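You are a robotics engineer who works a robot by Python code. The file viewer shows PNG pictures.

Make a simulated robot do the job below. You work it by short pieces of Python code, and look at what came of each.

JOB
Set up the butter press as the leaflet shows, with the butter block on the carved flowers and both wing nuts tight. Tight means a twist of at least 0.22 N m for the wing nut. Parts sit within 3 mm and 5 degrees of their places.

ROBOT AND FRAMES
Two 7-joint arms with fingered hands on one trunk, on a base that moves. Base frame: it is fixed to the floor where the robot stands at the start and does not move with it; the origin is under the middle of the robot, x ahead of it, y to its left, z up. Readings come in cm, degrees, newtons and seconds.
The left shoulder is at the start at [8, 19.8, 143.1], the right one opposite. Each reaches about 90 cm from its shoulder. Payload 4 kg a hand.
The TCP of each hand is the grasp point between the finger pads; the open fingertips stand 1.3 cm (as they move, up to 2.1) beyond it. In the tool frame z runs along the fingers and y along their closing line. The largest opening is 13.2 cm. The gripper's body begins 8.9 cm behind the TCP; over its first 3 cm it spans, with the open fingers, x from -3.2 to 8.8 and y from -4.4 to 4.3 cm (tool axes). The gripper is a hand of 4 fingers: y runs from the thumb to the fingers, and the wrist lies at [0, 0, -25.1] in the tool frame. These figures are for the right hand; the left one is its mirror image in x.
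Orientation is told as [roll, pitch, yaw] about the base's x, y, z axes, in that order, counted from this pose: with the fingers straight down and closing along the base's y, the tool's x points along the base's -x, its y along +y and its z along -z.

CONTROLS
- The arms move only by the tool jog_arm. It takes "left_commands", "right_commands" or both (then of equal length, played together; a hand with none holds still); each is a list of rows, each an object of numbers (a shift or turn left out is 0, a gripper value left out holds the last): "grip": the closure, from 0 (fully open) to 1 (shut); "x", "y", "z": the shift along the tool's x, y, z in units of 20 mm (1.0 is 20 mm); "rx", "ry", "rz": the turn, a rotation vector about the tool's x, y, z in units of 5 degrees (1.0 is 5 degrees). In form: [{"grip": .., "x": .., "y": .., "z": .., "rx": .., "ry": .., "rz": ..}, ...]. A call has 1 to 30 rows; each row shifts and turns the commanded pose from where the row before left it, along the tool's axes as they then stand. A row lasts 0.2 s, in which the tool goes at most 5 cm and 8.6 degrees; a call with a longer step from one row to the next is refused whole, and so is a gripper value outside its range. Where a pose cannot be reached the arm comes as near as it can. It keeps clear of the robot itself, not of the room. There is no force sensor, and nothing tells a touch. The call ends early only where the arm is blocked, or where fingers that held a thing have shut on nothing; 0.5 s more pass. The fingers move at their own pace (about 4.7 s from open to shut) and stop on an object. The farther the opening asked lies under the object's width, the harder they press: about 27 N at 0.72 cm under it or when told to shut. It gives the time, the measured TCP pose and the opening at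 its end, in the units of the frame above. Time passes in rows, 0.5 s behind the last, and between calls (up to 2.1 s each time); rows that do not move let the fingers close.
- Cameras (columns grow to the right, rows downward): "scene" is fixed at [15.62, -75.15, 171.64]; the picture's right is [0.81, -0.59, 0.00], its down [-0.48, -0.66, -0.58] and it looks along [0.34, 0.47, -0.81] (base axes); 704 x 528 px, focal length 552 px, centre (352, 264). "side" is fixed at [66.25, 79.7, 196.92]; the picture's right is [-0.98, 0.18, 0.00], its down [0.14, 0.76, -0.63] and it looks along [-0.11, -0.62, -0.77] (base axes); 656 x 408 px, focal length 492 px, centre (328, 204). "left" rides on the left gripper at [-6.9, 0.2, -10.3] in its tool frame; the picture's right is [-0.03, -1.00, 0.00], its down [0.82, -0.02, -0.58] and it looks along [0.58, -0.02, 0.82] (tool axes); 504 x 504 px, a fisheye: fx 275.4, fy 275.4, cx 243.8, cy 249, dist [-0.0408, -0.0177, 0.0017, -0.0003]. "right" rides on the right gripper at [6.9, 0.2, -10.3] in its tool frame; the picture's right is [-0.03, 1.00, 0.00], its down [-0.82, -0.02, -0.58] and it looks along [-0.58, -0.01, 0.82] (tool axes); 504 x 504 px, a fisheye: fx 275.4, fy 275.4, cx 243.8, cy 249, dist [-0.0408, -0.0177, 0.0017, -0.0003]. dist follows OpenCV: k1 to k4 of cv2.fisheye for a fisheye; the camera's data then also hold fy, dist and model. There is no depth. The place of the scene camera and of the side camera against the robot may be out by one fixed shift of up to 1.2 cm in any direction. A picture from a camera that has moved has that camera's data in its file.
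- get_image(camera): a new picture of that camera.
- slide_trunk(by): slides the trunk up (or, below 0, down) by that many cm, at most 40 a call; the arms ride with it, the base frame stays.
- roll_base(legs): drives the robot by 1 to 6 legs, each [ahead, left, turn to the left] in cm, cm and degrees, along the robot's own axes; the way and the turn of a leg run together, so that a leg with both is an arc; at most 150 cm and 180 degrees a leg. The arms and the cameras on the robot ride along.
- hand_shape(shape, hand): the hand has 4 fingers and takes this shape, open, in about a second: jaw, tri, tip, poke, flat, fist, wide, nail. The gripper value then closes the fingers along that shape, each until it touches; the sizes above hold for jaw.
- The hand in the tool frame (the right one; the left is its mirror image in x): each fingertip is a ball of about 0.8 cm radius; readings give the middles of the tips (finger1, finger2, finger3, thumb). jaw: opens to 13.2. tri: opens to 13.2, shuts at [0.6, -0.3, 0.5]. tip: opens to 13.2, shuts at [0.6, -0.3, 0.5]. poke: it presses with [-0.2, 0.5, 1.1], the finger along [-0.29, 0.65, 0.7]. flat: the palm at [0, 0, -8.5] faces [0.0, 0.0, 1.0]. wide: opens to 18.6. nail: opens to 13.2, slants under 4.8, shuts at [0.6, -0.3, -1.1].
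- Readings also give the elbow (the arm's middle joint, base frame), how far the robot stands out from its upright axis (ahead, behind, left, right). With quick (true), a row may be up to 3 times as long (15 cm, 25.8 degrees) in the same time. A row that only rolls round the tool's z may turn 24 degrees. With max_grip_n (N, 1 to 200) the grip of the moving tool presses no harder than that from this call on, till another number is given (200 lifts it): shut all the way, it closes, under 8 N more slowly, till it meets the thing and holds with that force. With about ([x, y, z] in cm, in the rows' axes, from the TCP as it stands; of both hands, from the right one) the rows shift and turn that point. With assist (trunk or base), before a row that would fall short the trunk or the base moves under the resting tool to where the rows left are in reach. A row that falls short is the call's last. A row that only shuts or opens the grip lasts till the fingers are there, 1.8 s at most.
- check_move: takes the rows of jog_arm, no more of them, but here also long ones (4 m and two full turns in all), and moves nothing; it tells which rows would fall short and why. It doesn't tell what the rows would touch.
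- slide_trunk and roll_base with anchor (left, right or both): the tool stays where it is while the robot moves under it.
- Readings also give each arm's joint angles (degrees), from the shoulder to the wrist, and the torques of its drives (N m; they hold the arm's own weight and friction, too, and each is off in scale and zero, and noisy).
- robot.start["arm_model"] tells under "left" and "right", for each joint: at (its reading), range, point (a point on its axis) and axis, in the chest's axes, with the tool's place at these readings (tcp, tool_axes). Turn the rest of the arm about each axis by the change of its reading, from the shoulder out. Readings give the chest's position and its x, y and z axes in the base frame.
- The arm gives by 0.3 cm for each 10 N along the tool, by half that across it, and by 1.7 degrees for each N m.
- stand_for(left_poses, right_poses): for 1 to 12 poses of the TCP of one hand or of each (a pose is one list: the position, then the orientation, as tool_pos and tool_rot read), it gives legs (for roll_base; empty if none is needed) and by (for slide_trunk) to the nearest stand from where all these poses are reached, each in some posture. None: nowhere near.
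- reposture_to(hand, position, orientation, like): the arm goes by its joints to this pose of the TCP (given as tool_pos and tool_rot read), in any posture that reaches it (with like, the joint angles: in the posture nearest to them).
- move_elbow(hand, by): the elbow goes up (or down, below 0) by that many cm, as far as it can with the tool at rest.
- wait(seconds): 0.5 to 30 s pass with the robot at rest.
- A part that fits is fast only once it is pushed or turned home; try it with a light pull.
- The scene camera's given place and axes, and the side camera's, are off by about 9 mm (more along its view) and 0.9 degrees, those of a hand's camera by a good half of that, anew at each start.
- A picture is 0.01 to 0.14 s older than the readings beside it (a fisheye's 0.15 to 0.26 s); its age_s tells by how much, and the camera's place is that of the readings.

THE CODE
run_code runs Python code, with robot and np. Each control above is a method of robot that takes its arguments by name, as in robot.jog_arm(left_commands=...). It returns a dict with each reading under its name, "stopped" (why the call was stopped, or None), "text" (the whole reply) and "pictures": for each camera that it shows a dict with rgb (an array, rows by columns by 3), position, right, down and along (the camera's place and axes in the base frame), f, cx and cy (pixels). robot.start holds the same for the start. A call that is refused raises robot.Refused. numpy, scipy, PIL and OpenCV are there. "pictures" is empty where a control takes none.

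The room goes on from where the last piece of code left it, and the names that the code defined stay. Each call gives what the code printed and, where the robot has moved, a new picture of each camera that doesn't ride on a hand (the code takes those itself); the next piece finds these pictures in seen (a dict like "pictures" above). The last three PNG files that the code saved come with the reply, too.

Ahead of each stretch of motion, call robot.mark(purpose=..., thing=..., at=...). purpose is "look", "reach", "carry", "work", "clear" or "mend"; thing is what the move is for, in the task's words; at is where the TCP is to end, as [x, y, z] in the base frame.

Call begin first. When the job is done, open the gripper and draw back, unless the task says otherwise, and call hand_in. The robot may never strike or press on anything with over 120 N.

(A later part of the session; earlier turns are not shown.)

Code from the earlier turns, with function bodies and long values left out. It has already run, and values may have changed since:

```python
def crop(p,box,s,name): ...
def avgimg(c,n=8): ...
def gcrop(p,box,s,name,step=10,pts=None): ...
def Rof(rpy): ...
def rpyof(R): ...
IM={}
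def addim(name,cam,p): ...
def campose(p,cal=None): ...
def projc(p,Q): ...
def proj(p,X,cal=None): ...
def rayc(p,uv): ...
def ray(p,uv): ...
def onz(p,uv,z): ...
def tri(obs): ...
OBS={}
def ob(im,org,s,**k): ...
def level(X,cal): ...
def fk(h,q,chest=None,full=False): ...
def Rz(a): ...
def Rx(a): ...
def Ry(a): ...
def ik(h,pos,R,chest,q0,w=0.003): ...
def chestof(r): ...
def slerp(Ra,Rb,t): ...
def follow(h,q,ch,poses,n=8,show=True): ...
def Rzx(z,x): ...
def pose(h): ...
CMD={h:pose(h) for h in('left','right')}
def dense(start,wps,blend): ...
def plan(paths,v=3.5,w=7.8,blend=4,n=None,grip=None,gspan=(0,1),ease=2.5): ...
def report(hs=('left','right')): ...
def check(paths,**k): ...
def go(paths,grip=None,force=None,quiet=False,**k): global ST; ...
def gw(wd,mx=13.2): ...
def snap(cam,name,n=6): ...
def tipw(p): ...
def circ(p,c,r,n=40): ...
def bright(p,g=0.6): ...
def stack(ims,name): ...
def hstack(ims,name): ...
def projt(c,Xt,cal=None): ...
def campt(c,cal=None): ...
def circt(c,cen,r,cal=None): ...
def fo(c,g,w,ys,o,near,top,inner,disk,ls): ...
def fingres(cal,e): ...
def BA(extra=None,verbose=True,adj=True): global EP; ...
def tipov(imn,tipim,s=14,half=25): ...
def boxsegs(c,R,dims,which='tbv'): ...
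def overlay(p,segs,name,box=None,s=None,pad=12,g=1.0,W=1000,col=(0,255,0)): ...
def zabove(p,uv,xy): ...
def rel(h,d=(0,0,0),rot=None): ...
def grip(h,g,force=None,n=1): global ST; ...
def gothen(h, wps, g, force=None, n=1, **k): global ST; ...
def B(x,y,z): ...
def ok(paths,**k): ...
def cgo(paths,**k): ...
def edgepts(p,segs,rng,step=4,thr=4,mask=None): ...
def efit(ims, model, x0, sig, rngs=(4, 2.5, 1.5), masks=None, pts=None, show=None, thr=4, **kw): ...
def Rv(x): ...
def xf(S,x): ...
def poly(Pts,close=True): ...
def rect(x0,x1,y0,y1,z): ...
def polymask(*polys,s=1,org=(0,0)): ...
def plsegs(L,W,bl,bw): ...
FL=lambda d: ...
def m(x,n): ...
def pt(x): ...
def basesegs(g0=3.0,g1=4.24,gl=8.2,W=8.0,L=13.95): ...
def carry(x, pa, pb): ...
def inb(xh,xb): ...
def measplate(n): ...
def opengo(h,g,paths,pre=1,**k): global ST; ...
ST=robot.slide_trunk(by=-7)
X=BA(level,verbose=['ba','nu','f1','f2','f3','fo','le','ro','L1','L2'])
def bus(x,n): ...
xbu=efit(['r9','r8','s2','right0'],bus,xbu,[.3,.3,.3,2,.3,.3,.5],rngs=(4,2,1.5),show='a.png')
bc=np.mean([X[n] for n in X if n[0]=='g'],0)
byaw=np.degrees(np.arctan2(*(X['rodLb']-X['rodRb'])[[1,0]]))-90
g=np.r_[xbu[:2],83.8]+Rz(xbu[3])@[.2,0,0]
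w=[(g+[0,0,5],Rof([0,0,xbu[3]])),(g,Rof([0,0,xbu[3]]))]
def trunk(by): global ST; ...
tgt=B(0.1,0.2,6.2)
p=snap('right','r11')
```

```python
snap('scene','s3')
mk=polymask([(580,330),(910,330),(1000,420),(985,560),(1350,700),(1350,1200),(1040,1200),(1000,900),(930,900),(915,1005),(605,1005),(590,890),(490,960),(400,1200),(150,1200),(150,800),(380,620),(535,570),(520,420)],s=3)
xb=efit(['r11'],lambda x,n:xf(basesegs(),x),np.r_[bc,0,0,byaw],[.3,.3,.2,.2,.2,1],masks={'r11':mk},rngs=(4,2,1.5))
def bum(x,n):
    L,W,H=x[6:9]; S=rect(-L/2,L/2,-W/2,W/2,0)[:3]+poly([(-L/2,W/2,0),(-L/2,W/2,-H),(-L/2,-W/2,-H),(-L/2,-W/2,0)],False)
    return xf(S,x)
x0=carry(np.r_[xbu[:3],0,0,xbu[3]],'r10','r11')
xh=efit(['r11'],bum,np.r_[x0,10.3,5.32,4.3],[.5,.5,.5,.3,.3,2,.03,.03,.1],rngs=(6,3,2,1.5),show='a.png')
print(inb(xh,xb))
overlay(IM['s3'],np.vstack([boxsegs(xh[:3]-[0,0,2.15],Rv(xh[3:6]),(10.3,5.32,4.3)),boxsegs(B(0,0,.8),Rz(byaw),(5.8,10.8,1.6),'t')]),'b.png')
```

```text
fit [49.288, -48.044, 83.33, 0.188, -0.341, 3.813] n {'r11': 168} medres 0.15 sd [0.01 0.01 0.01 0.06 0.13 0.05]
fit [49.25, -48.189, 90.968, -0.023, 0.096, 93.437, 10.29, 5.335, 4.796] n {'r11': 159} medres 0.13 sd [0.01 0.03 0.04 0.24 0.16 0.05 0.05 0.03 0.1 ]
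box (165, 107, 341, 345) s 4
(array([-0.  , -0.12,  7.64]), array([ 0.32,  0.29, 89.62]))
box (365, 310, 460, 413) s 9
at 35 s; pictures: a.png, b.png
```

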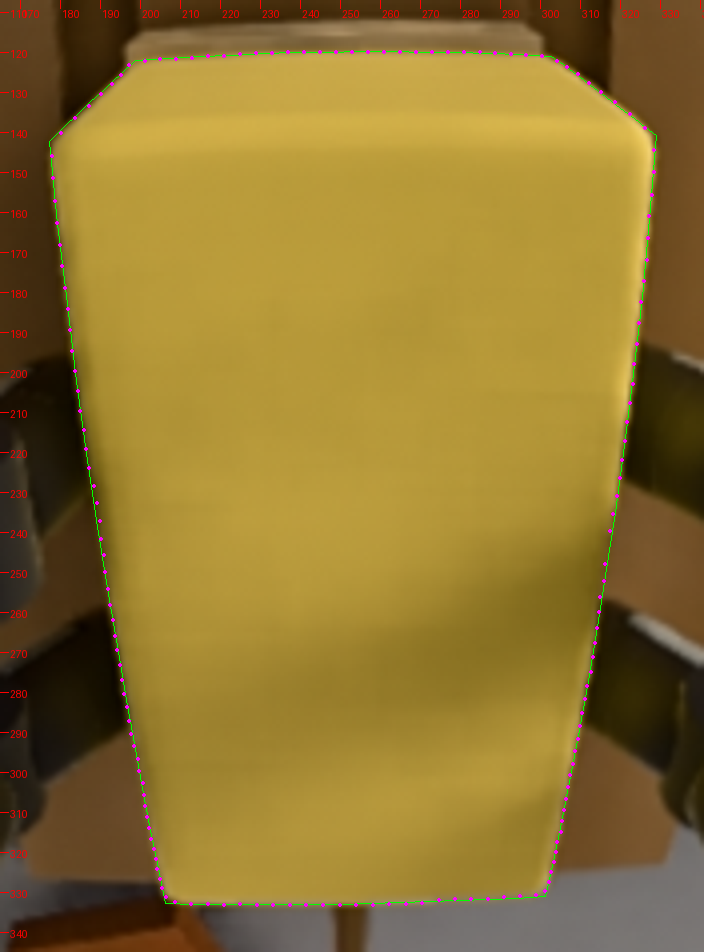

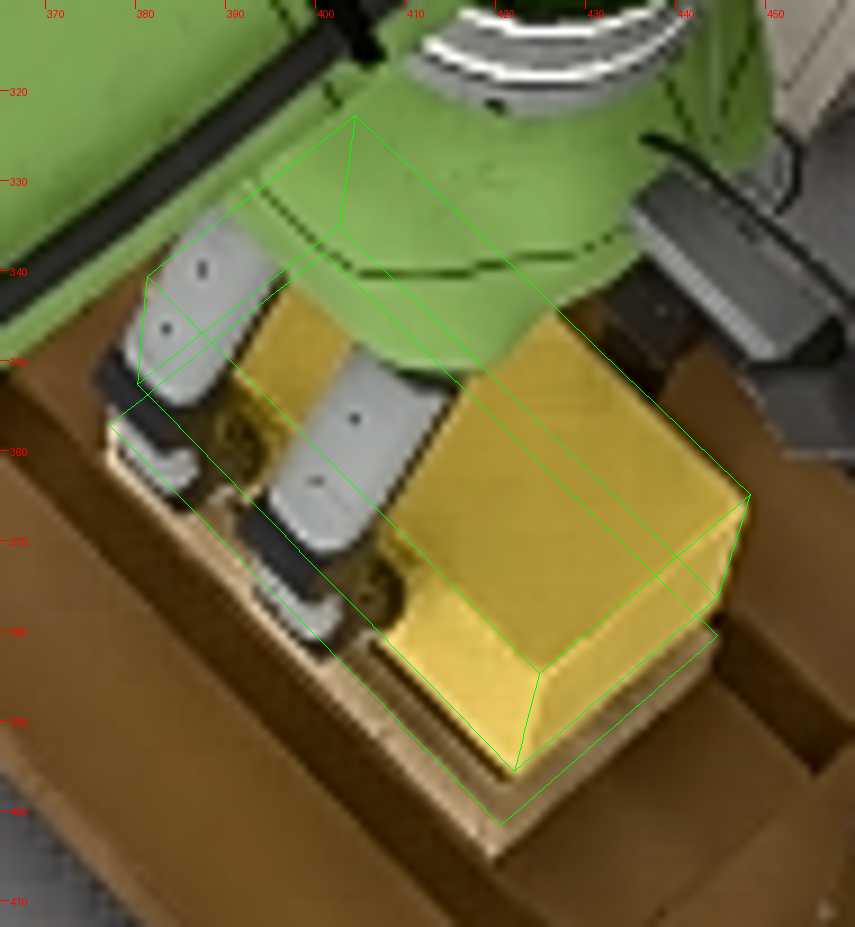

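```python
robot.mark(purpose='carry',thing='butter block',at=list(B(0.1,.3,4.7)))
go({'right':[rel('right',Rz(byaw)@[0,.1,-.6],Rz(.35)),rel('right',Rz(byaw)@[0,.1,-1.5],Rz(.35))]},v=.5,blend=.2)
xh11=xh.copy()
p=snap('right','r12')
xb=efit(['r12'],lambda x,n:xf(basesegs(),x),np.r_[bc,0,0,byaw],[.3,.3,.2,.2,.2,1],masks={'r12':mk},rngs=(4,2,1.5))
xh=efit(['r12'],bum,np.r_[carry(xh11,'r11','r12'),xh11[6:]],[.2,.2,.2,.3,.3,1,.001,.001,.001],rngs=(3,2,1.5),show='a.png',box=(100,40,400,360))
print(inb(xh,xb))
```

```text
6 rows
right pos [ 49.27 -47.89  87.85] rot [0.3, 0.0, 93.6] err [ 0.01 -0.09 -0.14] [-0.02  0.3  -0.62] w 4.77
   q [-0.1, -28.2, 45.3, 79.4, 139.6, 119.2, -44.0] tq [-0.08, 4.38, 10.91, 6.15, 0.08, 0.04, 0.25] elb [18.54, -47.89, 113.15]
t 36.1 chest [10.18, -28.09, 142.86] stopped None
fit [49.15, -48.198, 83.198, 0.171, -0.409, 3.818] n {'r12': 185} medres 0.14 sd [0.01 0.01 0.01 0.04 0.12 0.04]
fit [49.096, -48.276, 89.474, 0.409, -0.007, 93.454, 10.29, 5.335, 4.796] n {'r12': 159} medres 0.1 sd [0.   0.01 0.01 0.25 0.12 0.05 0.   0.   0.  ]
box (100, 40, 400, 360) s 3
(array([-0.01, -0.06,  6.28]), array([ 0.82,  0.17, 89.64]))
at 36 s; pictures: scene, side, a.png
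```

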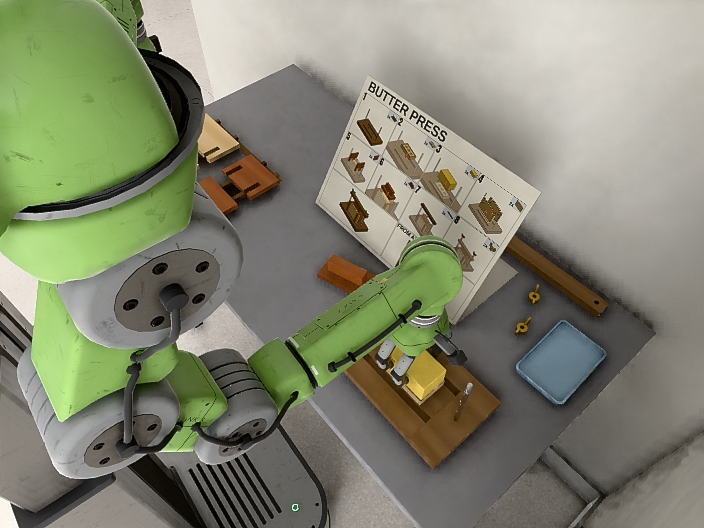

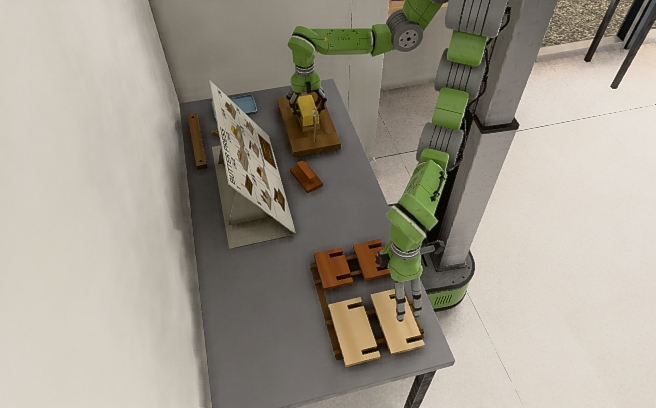

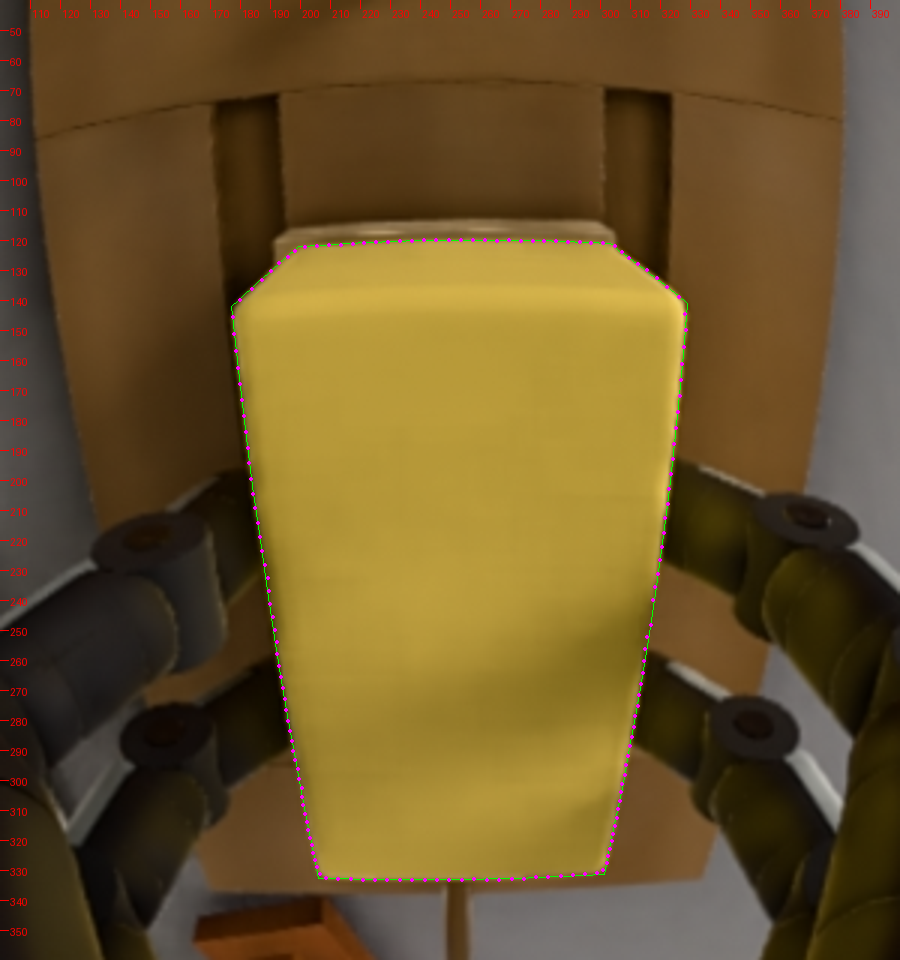

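```python
go({'right':[rel('right',Rz(byaw)@[0.08,.03,-.32],Rz(.3))]},v=.5)
p=snap('right','r13')
xb=efit(['r13'],lambda x,n:xf(basesegs(),x),np.r_[bc,0,0,byaw],[.3,.3,.2,.2,.2,1],masks={'r13':mk},rngs=(4,2,1.5))
xh=efit(['r13'],bum,np.r_[carry(xh11,'r11','r13'),xh11[6:]],[.2,.2,.2,.3,.3,1,.001,.001,.001],rngs=(3,2,1.5),show='a.png',box=(100,40,400,360))
print(inb(xh,xb))
```

```text
3 rows
right pos [ 49.38 -47.72  87.61] rot [0.1, 0.1, 94.2] err [ 0.04  0.04 -0.06] [-0.11  0.09 -0.32] w 4.77
   q [-0.2, -27.7, 44.9, 79.0, 139.9, 118.7, -44.1] tq [0.05, 4.58, 10.41, 5.46, 0.02, 0.07, 0.2] elb [18.5, -48.06, 113.12]
t 37.0 chest [10.14, -28.08, 142.86] stopped None
fit [49.227, -47.869, 83.424, 0.251, -0.227, 3.836] n {'r13': 192} medres 0.14 sd [0.01 0.01 0.01 0.04 0.11 0.04]
fit [49.262, -47.996, 89.322, 0.533, -0.203, 93.985, 10.29, 5.336, 4.796] n {'r13': 159} medres 0.13 sd [0.   0.01 0.01 0.24 0.12 0.05 0.   0.   0.  ]
box (100, 40, 400, 360) s 3
(array([ 0.05, -0.1 ,  5.9 ]), array([ 0.76,  0.05, 90.15]))
at 37 s; pictures: scene, side, a.png
```

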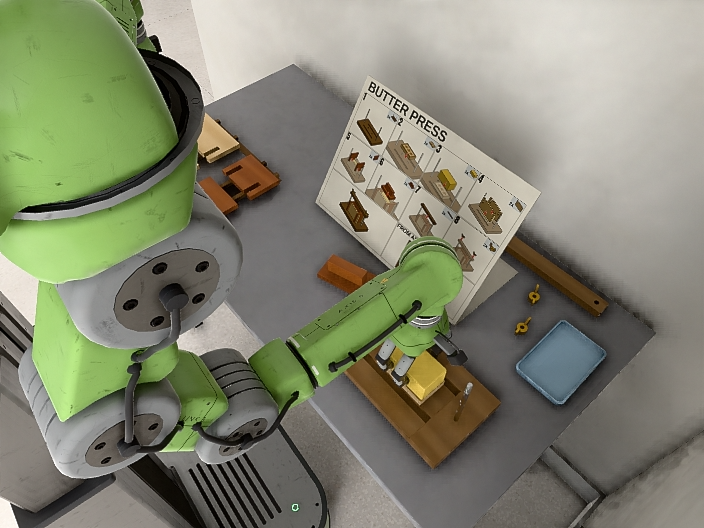

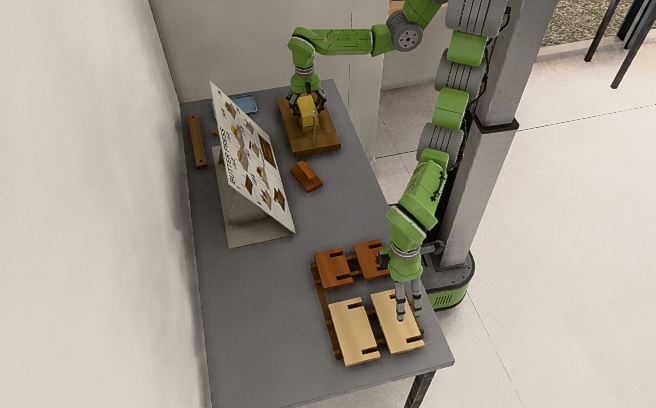

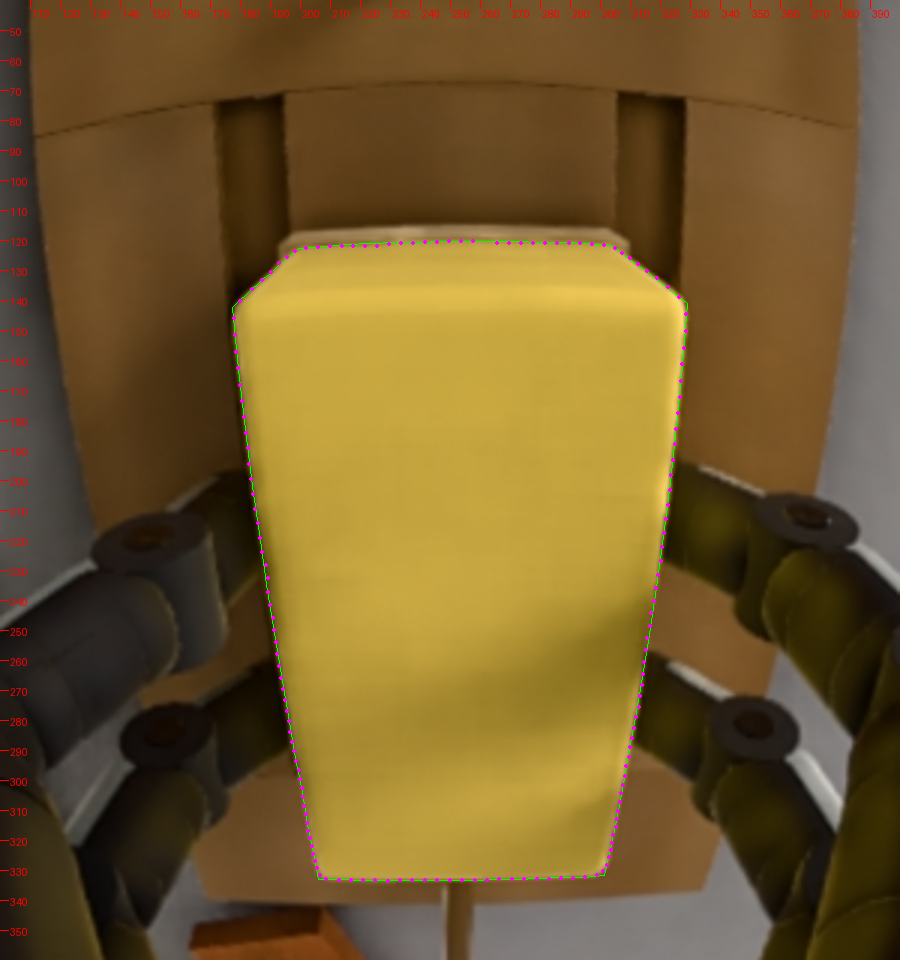

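```python
def wallpose(k):
    c=np.mean([X[k+s] for s in('FL','FR','NL','NR')],0)
    d=X[k+'FL']-X[k+'FR']+X[k+'NL']-X[k+'NR']+X[k+'s1']-X[k+'s4']; return c,np.degrees(np.arctan2(d[1],d[0]))-90
for k in('L1','L2','E1','E2'):
    c,a=wallpose(k); print(k,c,round(a,2),{s:(Rz(a).T@(X[k+s]-c))[:2].round(2).tolist() for s in('FL','FR','NL','NR','s1','s2','s3','s4')})
c,a=wallpose('L2')
robot.mark(purpose='reach',thing='long wall',at=list(c+[0,0,4]))
ST=robot.hand_shape(shape='wide',hand='left'); print(ST['left_fingertips'],ST['left_gripper_width'])
robot.mark(purpose='clear',thing='butter block',at=[56,-46,106])
opengo('right',gw(7.5),{'right':[(B(0.1,.3,15),Rof([0,0,byaw+90])),([56,-46,106],Rof([0,0,byaw+90]))],'left':[(c+[0,0,4],Rof([0,0,180+a]))]},blend=4,v=3)
p=snap('left','l3'); gcrop(p,(0,0,504,504),2.5,'a.png',pts=np.vstack([circ(p,t,.8,20) for t in tipw(p)]))
snap('scene','s4'); overlay(IM['s4'],np.vstack([boxsegs(B(0,0,1.6+2.2),Rz(byaw),(5.4,10.4,4.4)),boxsegs(B(0,0,.8),Rz(byaw),(5.8,10.8,1.6),'t')]),'b.png')
```

```text
L1 [50.35 29.58 83.15] 3.84 {'FL': [4.26, 8.13], 'FR': [4.29, -8.1], 'NL': [-4.27, 8.04], 'NR': [-4.28, -8.07], 's1': [-0.25, 6.72], 's2': [-0.26, 5.51], 's3': [-0.27, -5.5], 's4': [-0.27, -6.73]}
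L2 [39.16 28.79 83.14] 4.15 {'FL': [4.21, 8.07], 'FR': [4.26, -8.07], 'NL': [-4.23, 8.09], 'NR': [-4.24, -8.1], 's1': [-0.24, 6.71], 's2': [-0.22, 5.54], 's3': [-0.27, -5.45], 's4': [-0.28, -6.72]}
E1 [51.85 11.13 83.14] 4.24 {'FL': [3.99, 5.59], 'FR': [3.98, -5.59], 'NL': [-4.01, 5.6], 'NR': [-3.96, -5.59], 's1': [0.06, 4.23], 's2': [0.05, 2.99], 's3': [0.04, -2.98], 's4': [0.03, -4.23]}
E2 [40.67 10.39 83.14] 3.88 {'FL': [4.0, 5.61], 'FR': [4.01, -5.63], 'NL': [-4.02, 5.54], 'NR': [-3.99, -5.52], 's1': [0.06, 4.24], 's2': [0.04, 3.0], 's3': [0.03, -2.99], 's4': [0.02, -4.27]}
[[-1.81, 10.21, -1.28], [1.81, 10.15, -1.34], [1.77, -10.24, -1.28], [-1.87, -10.05, -1.4]] 18.58
right pos [ 56.03 -45.98 105.93] rot [0.0, 0.0, 93.8] err [ 0.03  0.02 -0.07] [ 0.    0.   -0.07] w 7.47
   q [-2.8, -26.3, 82.7, 57.8, 117.0, 151.4, -63.9] tq [-0.06, 7.04, 12.78, 5.3, 0.06, 0.06, 0.18] elb [26.6, -47.79, 122.16]
left pos [39.46 28.77 87.34] rot [0.1, 0.1, -175.9] err [ 0.3  -0.02  0.2 ] [-0.09 -0.11 -0.05] w 18.59
   q [60.4, 7.4, 15.8, 73.4, 139.8, 119.0, -6.7] tq [0.16, 11.2, 10.95, 7.07, -0.09, 0.21, -0.11] elb [23.74, 1.81, 112.47]
t 42.2 chest [10.37, -28.09, 143.36] stopped None
box (365, 315, 458, 413) s 10
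at 42 s; pictures: scene, side, a.png, b.png
```

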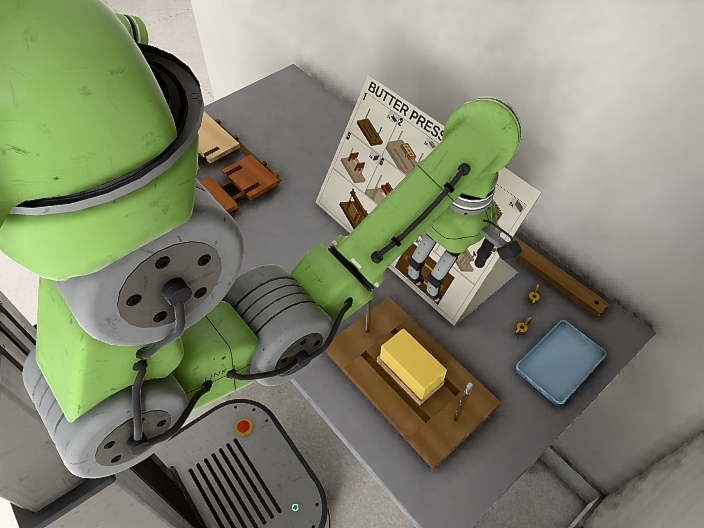

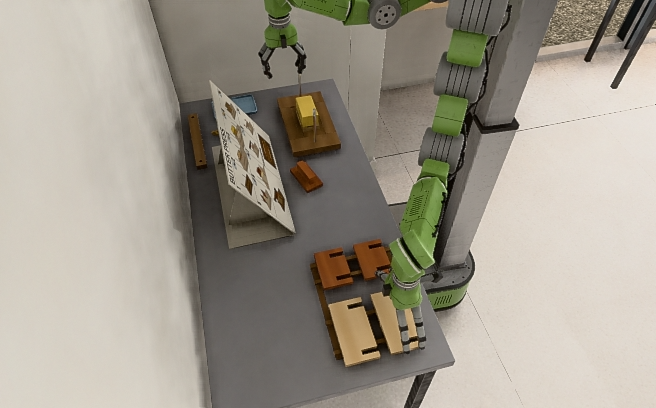

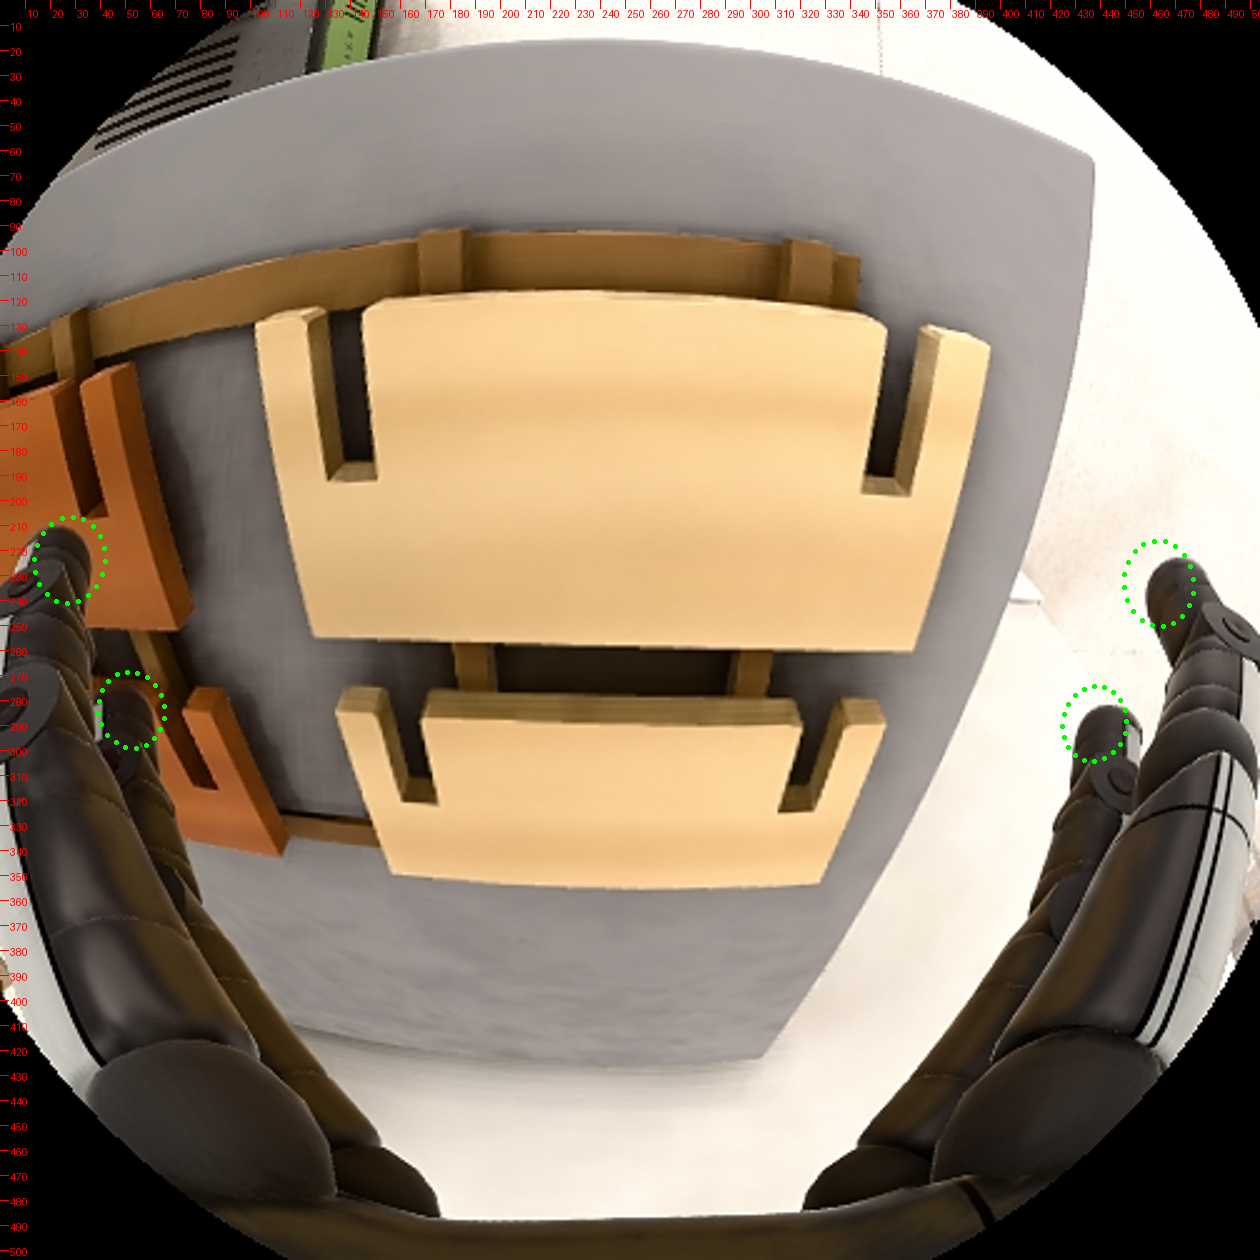

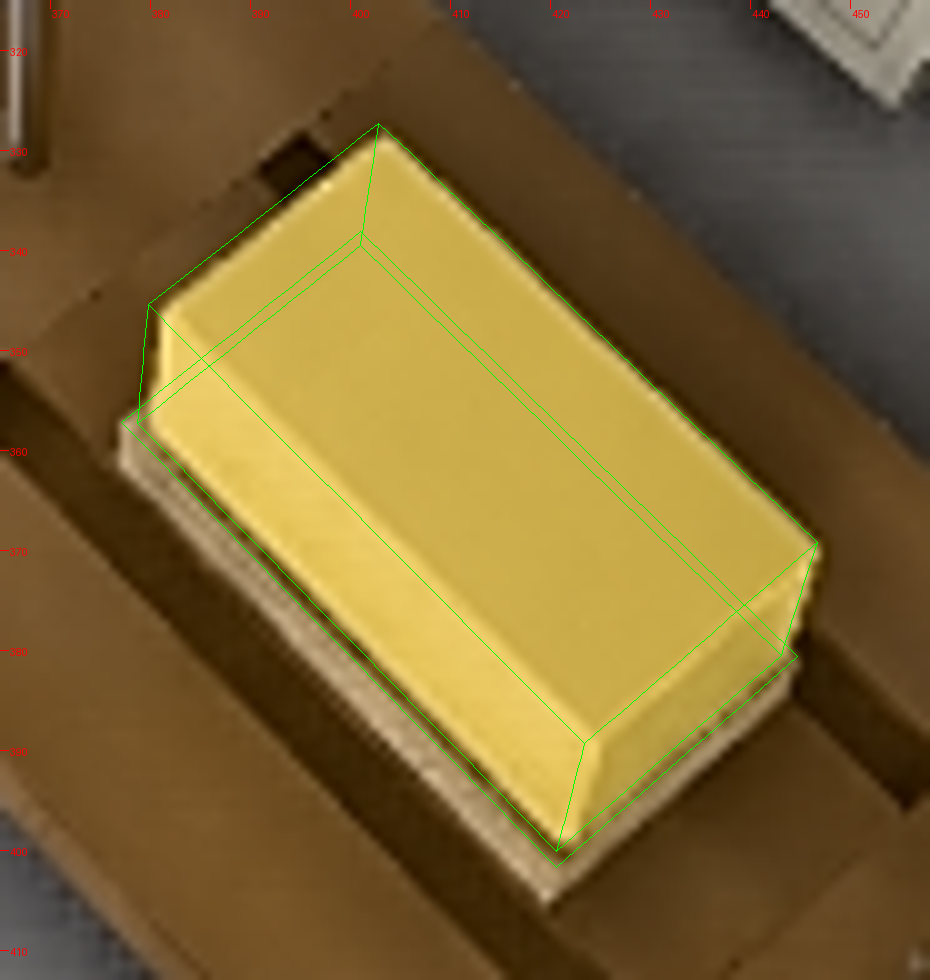

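```python
# wall frame: x across (slots open toward -x), y along, z = face normal; origin in the middle of the body
WD={'L':dict(H=8.5,L=16.15,sb=-0.26,s0=5.5,s1=6.72),'E':dict(H=8.0,L=11.2,sb=0.04,s0=2.99,s1=4.24)}
TH=1.0
def wout(k,z):
    d=WD[k];h=d['H']/2;l=d['L']/2
    return poly([(h,-l,z),(h,l,z),(-h,l,z),(-h,d['s1'],z),(d['sb'],d['s1'],z),(d['sb'],d['s0'],z),(-h,d['s0'],z),(-h,-d['s0'],z),(d['sb'],-d['s0'],z),(d['sb'],-d['s1'],z),(-h,-d['s1'],z),(-h,-l,z)])
def wallvis(k,x,n,th=None,sil=False):
    th=TH if th is None else th
    t,_=campose(IM[n]); cl=Rv(x[3:6]).T@(t-x[:3]); s=1 if cl[2]>0 else -1
    sel=[]
    for i,(a,b) in enumerate(wout(k,0)):
        e=b-a; nrm=np.array([e[1],-e[0],0]); vis=nrm@(cl-a)>0
        if vis: sel.append((i,-s))
        if abs(cl[2])>th/2:
            if not(sil and vis): sel.append((i,s))
        elif vis: sel.append((i,s))
    return sel
def wallm(k,x0,ims,sil=False):
    V={n:wallvis(k,np.array(x0),n,sil=sil) for n in ims}
    def m(x,n):
        th=x[6] if len(x)>6 else TH
        O=np.array(wout(k,0)); return xf([O[i]+[0,0,s*th/2] for i,s in V[n]],x)
    return m
x0=np.r_[c-[0,0,.5],0,0,a,1.0]
xw=efit(['l3'],wallm('L',x0,['l3']),x0,[.3,.3,.3,.2,.2,1,.2],rngs=(6,3,1.5),show='a.png')
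c1,a1=wallpose('L1'); x1=np.r_[c1-[0,0,.5],0,0,a1,1.0]
efit(['l3','l2'],wallm('L',x1,['l3','l2']),x1,[.3,.3,.3,.2,.2,1,.2],rngs=(4,3,1.5),show='b.png')
def tocmd(h,p):  # a place measured against the present reading -> the command that gets there
    return np.array(p)-(pose(h)[0]-CMD[h][0])
g=tocmd('left',xw[:3]+[0,0,-1.45]); print(g)
robot.mark(purpose='reach',thing='long wall',at=list(g))
cgo({'left':[(g,Rof([0,0,180+xw[5]]))]},v=1.5,grip={'left':gw(17.6,18.6)})
print(ST['left_fingertips'])
p=snap('left','l4'); gcrop(p,(0,0,504,504),2.5,'c.png',pts=np.vstack([circ(p,t,.8,20) for t in tipw(p)]))
```

```text
fit [39.155, 28.757, 82.664, 0.098, 0.037, 3.887, 1.123] n {'l3': 297} medres 0.14 sd [0.   0.01 0.01 0.11 0.11 0.05 0.02]
box (89, 104, 408, 272) s 3
fit [50.315, 29.532, 82.649, -0.017, 0.113, 3.857, 1.158] n {'l3': 231, 'l2': 217} medres 0.21 sd [0.01 0.01 0.01 0.11 0.07 0.1  0.01]
box (122, 262, 366, 367) s 4
[38.85 28.78 81.02]
7 rows
left pos [38.99 28.74 80.93] rot [0.2, 0.0, -175.9] err [ 0.14 -0.04 -0.09] [-0.2  -0.01  0.21] w 17.52
   q [60.7, 11.7, 8.2, 65.5, 147.9, 103.1, 1.1] tq [-0.47, 11.16, 9.93, 7.09, -0.07, 0.05, -0.11] elb [24.04, 2.65, 112.58]
t 43.9 chest [10.36, -28.09, 143.36] stopped None
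[[-1.8, 9.59, -0.83], [1.8, 9.61, -0.91], [1.84, -9.6, -0.95], [-1.84, -9.64, -0.99]]
at 44 s; pictures: scene, side, a.png, b.png, c.png
```

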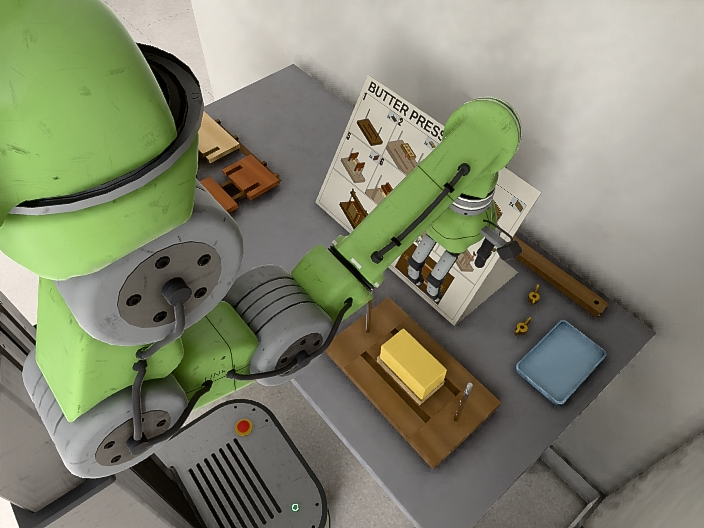

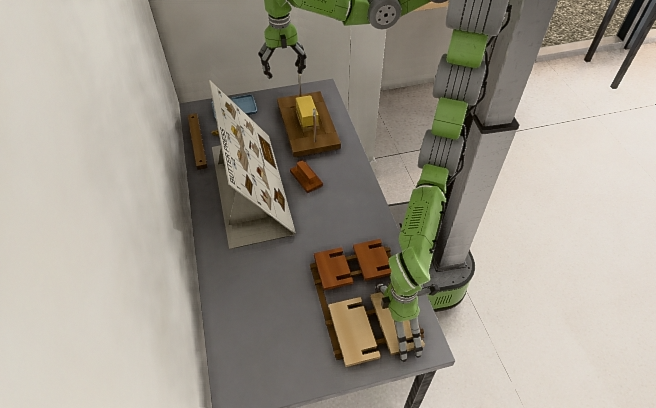

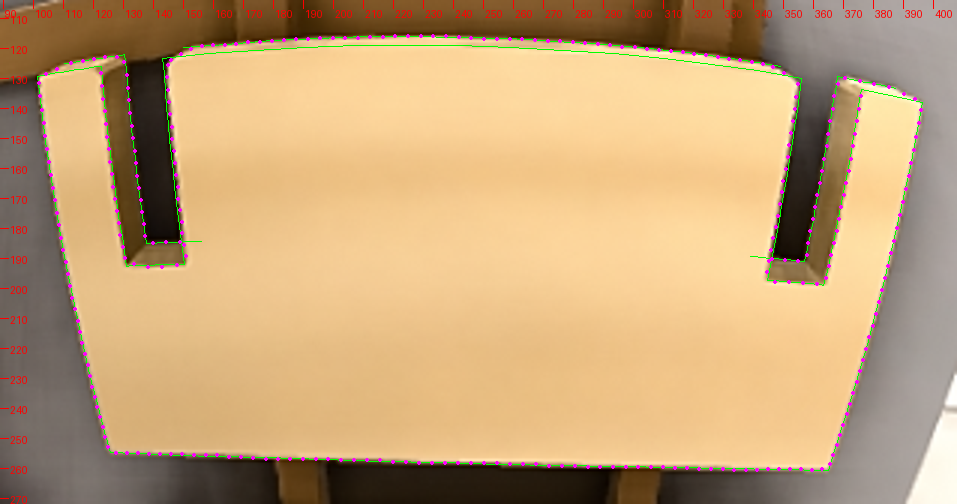

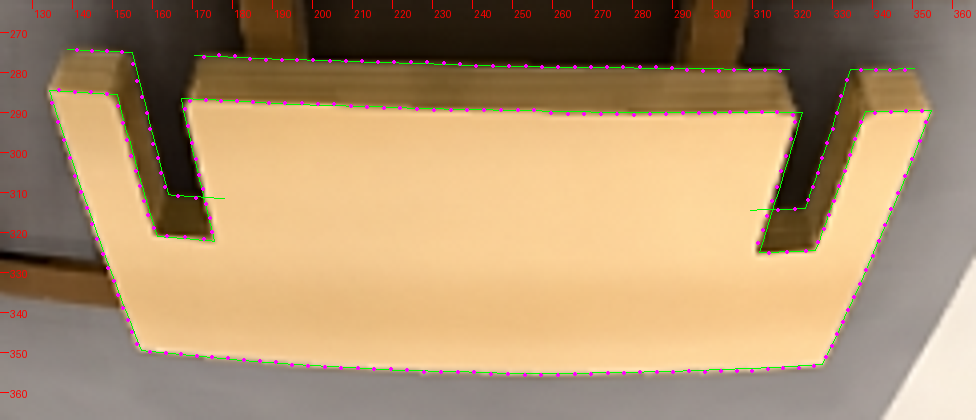

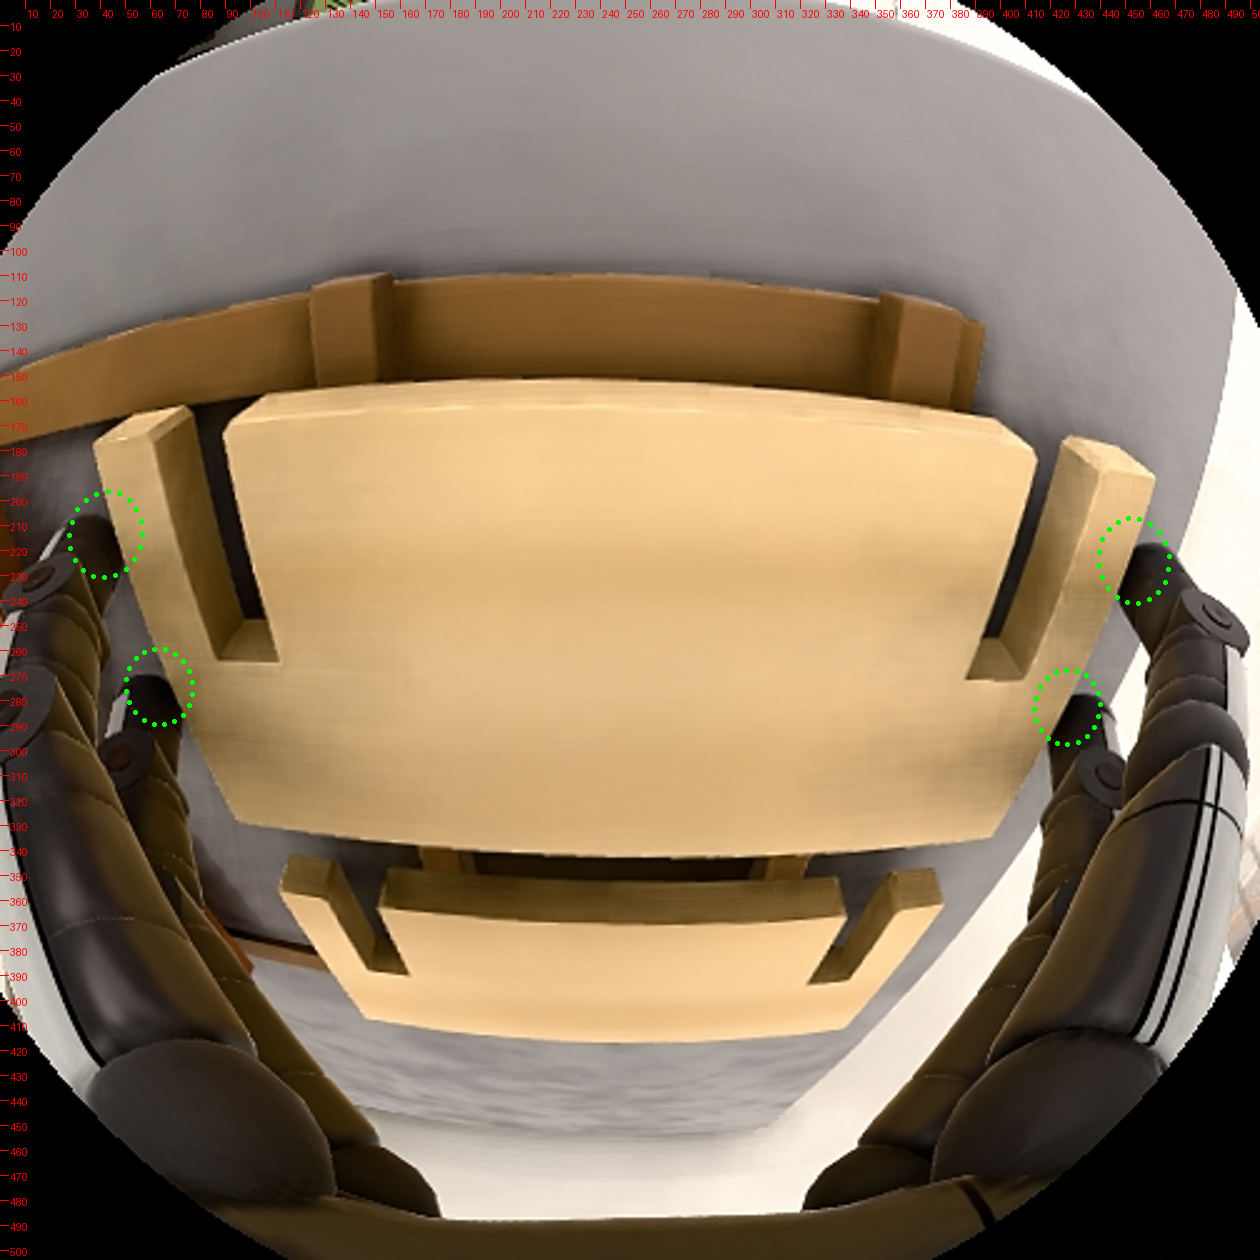

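```python
xw=efit(['l4'],wallm('L',xw,['l4']),xw,[.3,.3,.3,.2,.2,1,.2],rngs=(8,4,2,1.5))
def intool(n,x):
    tp,tR=IM[n]['tool']; return tR.T@(x[:3]-tp),tR.T@Rv(x[3:6])
t_,R_=intool('l4',xw); print(t_)
dz=-t_[2]-0.92
gothen('left',[(CMD['left'][0]+CMD['left'][1]@[0,t_[1],-dz],CMD['left'][1])],1.0,force=15)
p=snap('left','l5')
xw=efit(['l5'],wallm('L',xw,['l5']),xw,[.3,.3,.3,1,1,1,.2],rngs=(8,4,2,1.5),show='a.png',box=(0,100,504,400))
print(intool('l5',xw))
```

```text
fit [39.225, 28.819, 82.495, 0.141, -0.0, 3.944, 1.146] n {'l4': 448} medres 0.18 sd [0.   0.01 0.   0.06 0.04 0.03 0.01]
[ 0.24 -0.06 -1.57]
left pos [39.05 28.72 81.9 ] rot [0.0, 0.1, -175.9] err [ 0.2  -0.11  0.24] [ 0.01 -0.1   0.21] w 15.87
   q [60.6, 11.0, 9.3, 66.8, 146.9, 105.2, 0.2] tq [0.06, 9.24, 8.82, 5.55, -0.06, 0.34, -0.09] elb [24.48, 2.27, 112.65]
t 45.6 chest [10.19, -28.22, 143.34] stopped None
   tips [[-1.87, 8.65, -0.31], [1.8, 8.74, -0.31], [1.79, -8.71, -0.34], [-1.75, -8.65, -0.31]]
fit [39.159, 28.807, 82.544, 0.064, -0.004, 3.911, 1.141] n {'l5': 427} medres 0.18 sd [0.   0.01 0.   0.06 0.05 0.04 0.01]
box (0, 100, 504, 400) s 2
(array([ 0.12, -0.08, -0.64]), array([[ 1.,  0.,  0.],
       [ 0., -1.,  0.],
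       [ 0., -0., -1.]]))
at 46 s; pictures: scene, side, a.png
```

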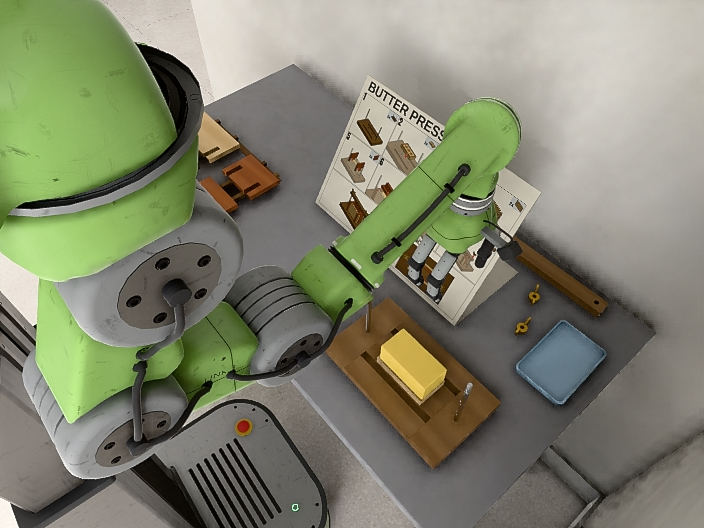

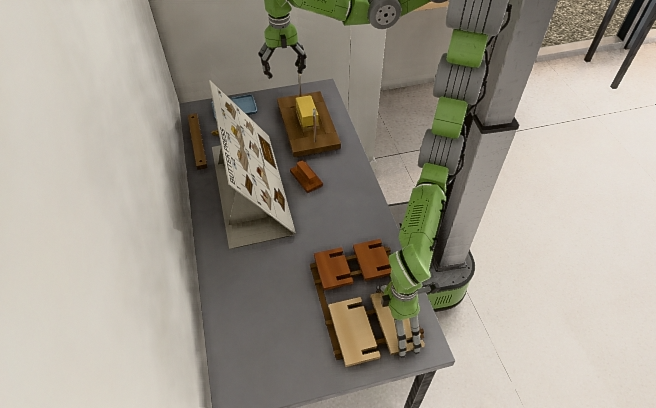

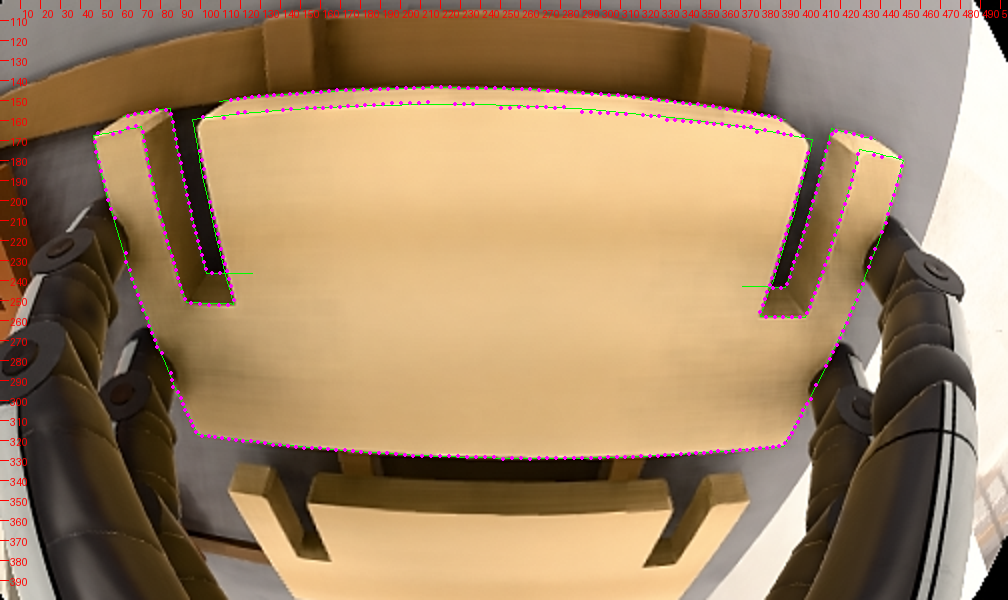

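```python
TH=1.15
def jpath(h,qa,qb,ch,pa,pb,n=10):
    out=[]
    Fa=fk(h,qa,ch);Fb=fk(h,qb,ch)
    for t in np.linspace(0,1,n+1):
        p,R=fk(h,qa+(qb-qa)*t,ch)
        out.append((p+(pa-Fa[0])*(1-t)+(pb-Fb[0])*t,R))
    return out
ch=chestof(ST); q=np.array(ST['left_joint angles'])
HO=np.array([57,-22,102.]); RhL=Rzx(Rz(byaw)@[1,0,0],[0,0,-1])
pa=CMD['left'][0]+[0,0,9]
qa,e=ik('left',pa,CMD['left'][1],ch,q); qb,e2=ik('left',HO,RhL,ch,[-50,-25,10,95,66,70,-10]); print(qa,e,qb,e2)
jp=jpath('left',qa,qb,ch,pa,HO)
for p_,R_ in jp: print(p_,R_[:,2],R_[:,1])
print(fk('left',qb,ch,True)[2])
print(ok({'left':jp},blend=3,v=3.5))
print(len(plan({'left':jp},blend=3,v=3.5)[0]['left']))
```

```text
[ 60.55   4.32  22.4   74.98 134.81 127.03 -11.87] 0.0014154466863397414 [-47.73 -25.78   9.4   95.88  65.32  61.16  -3.27] 0.0006801999973552344
[38.85 28.83 90.66] [ 0.  0. -1.] [ 0.07 -1.   -0.  ]
[41.18 26.47 89.13] [-0.12  0.14 -0.98] [-0.15 -0.98 -0.13]
[43.63 24.26 88.6 ] [-0.18  0.32 -0.93] [-0.39 -0.89 -0.23]
[46.43 21.89 88.99] [-0.16  0.51 -0.84] [-0.61 -0.72 -0.32]
[49.66 18.98 90.14] [-0.06  0.68 -0.73] [-0.79 -0.48 -0.38]
[53.14 15.09 91.89] [ 0.12  0.79 -0.61] [-0.9  -0.18 -0.4 ]
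[56.48  9.91 94.02] [ 0.33  0.82 -0.47] [-0.91  0.15 -0.39]
[59.11  3.33 96.31] [ 0.56  0.76 -0.33] [-0.82  0.46 -0.34]
[60.41 -4.52 98.53] [ 0.77  0.6  -0.2 ] [-0.63  0.73 -0.25]
[ 59.83 -13.18 100.49] [ 0.93  0.36 -0.09] [-0.37  0.92 -0.14]
[ 57. -22. 102.] [ 1.    0.07 -0.  ] [-0.07  1.    0.  ]
[[ 17.91  -8.26 153.33]
 [ 17.92  -8.28 143.32]
 [ 13.01  -2.91 128.19]
 [ 12.15  -1.99 111.06]
 [ 18.18  -8.61 105.76]
 [ 31.93 -23.69 102.  ]
 [ 38.91 -23.22 102.  ]]
True
29
at 46 s; pictures: scene, side
```

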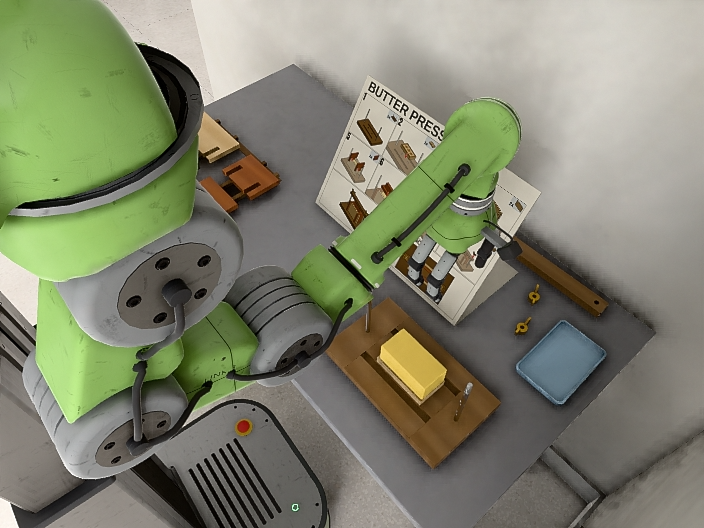

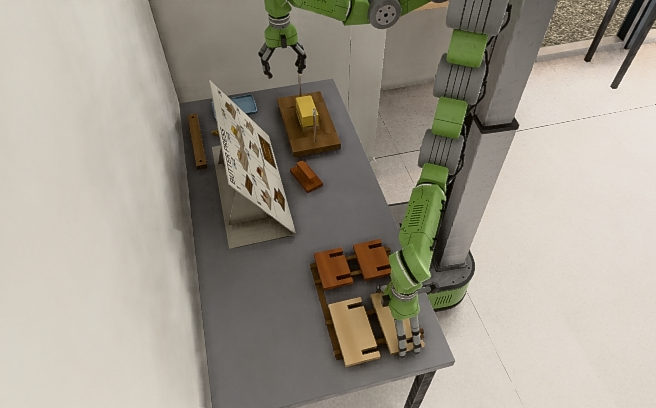

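```python
def hopath(HO,RhL,qb0,lift=7):
    ch=chestof(ST); q=np.array(ST['left_joint angles'])
    pa=CMD['left'][0]+[0,0,lift]
    qa,e=ik('left',pa,CMD['left'][1],ch,q); qb,e2=ik('left',HO,RhL,ch,qb0); print(qa.round(),qb.round(),round(e2,2))
    jp=jpath('left',qa,qb,ch,pa,HO); out=[]
    for t,(p_,R_) in zip(np.linspace(0,1,11),jp):
        p_=p_.copy(); p_[2]=pa[2]+(HO[2]-pa[2])*(1-(1-t)**2); p_[0]=pa[0]+(HO[0]-pa[0])*(1-(1-t)**1.6)
        out.append((p_,R_))
    out[0]=(pa,CMD['left'][1]); out[-1]=(HO,RhL)
    return out
jp=hopath(HO,RhL,[-50,-25,10,95,66,70,-10])
robot.mark(purpose='carry',thing='long wall',at=list(HO))
cgo({'left':jp},blend=3,v=3.5,w=8.4)
xw5=xw.copy()
p=snap('left','l6')
x0=np.r_[carry(xw5,'l5','l6')]; print(x0)
overlay(p,wallm('L',x0,['l6'])(x0,'l6'),'a.png',box=(0,0,504,504),s=2)
p=snap('right','r14'); overlay(p,wallm('L',x0,['r14'])(x0,'r14'),'b.png',box=(0,0,504,504),s=3)
p=snap('side','d5'); overlay(p,wallm('L',x0,['d5'])(x0,'d5'),'c.png',pad=30)
```

```text
[ 61.   6.  19.  74. 138. 122.  -9.] [-48. -26.   9.  96.  65.  61.  -3.] 0.0
27 rows
left pos [ 57.03 -21.96 102.06] rot [48.0, -89.9, -44.3] err [0.03 0.04 0.06] [ 0.07  0.07 -0.17] w 16.0
   q [-47.4, -28.7, 14.2, 93.7, 65.1, 60.7, -2.7] tq [0.85, 2.5, 7.46, 7.96, -1.15, 0.05, -0.09] elb [12.2, -2.14, 111.63]
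t 52.2 chest [10.18, -28.3, 143.2] stopped None
[ 56.42 -22.12 102.   -96.72  89.72  86.91]
box (0, 0, 504, 504) s 2
box (0, 0, 504, 504) s 3
box (256, 72, 333, 194) s 8
at 52 s; pictures: scene, side, a.png, b.png, c.png
```

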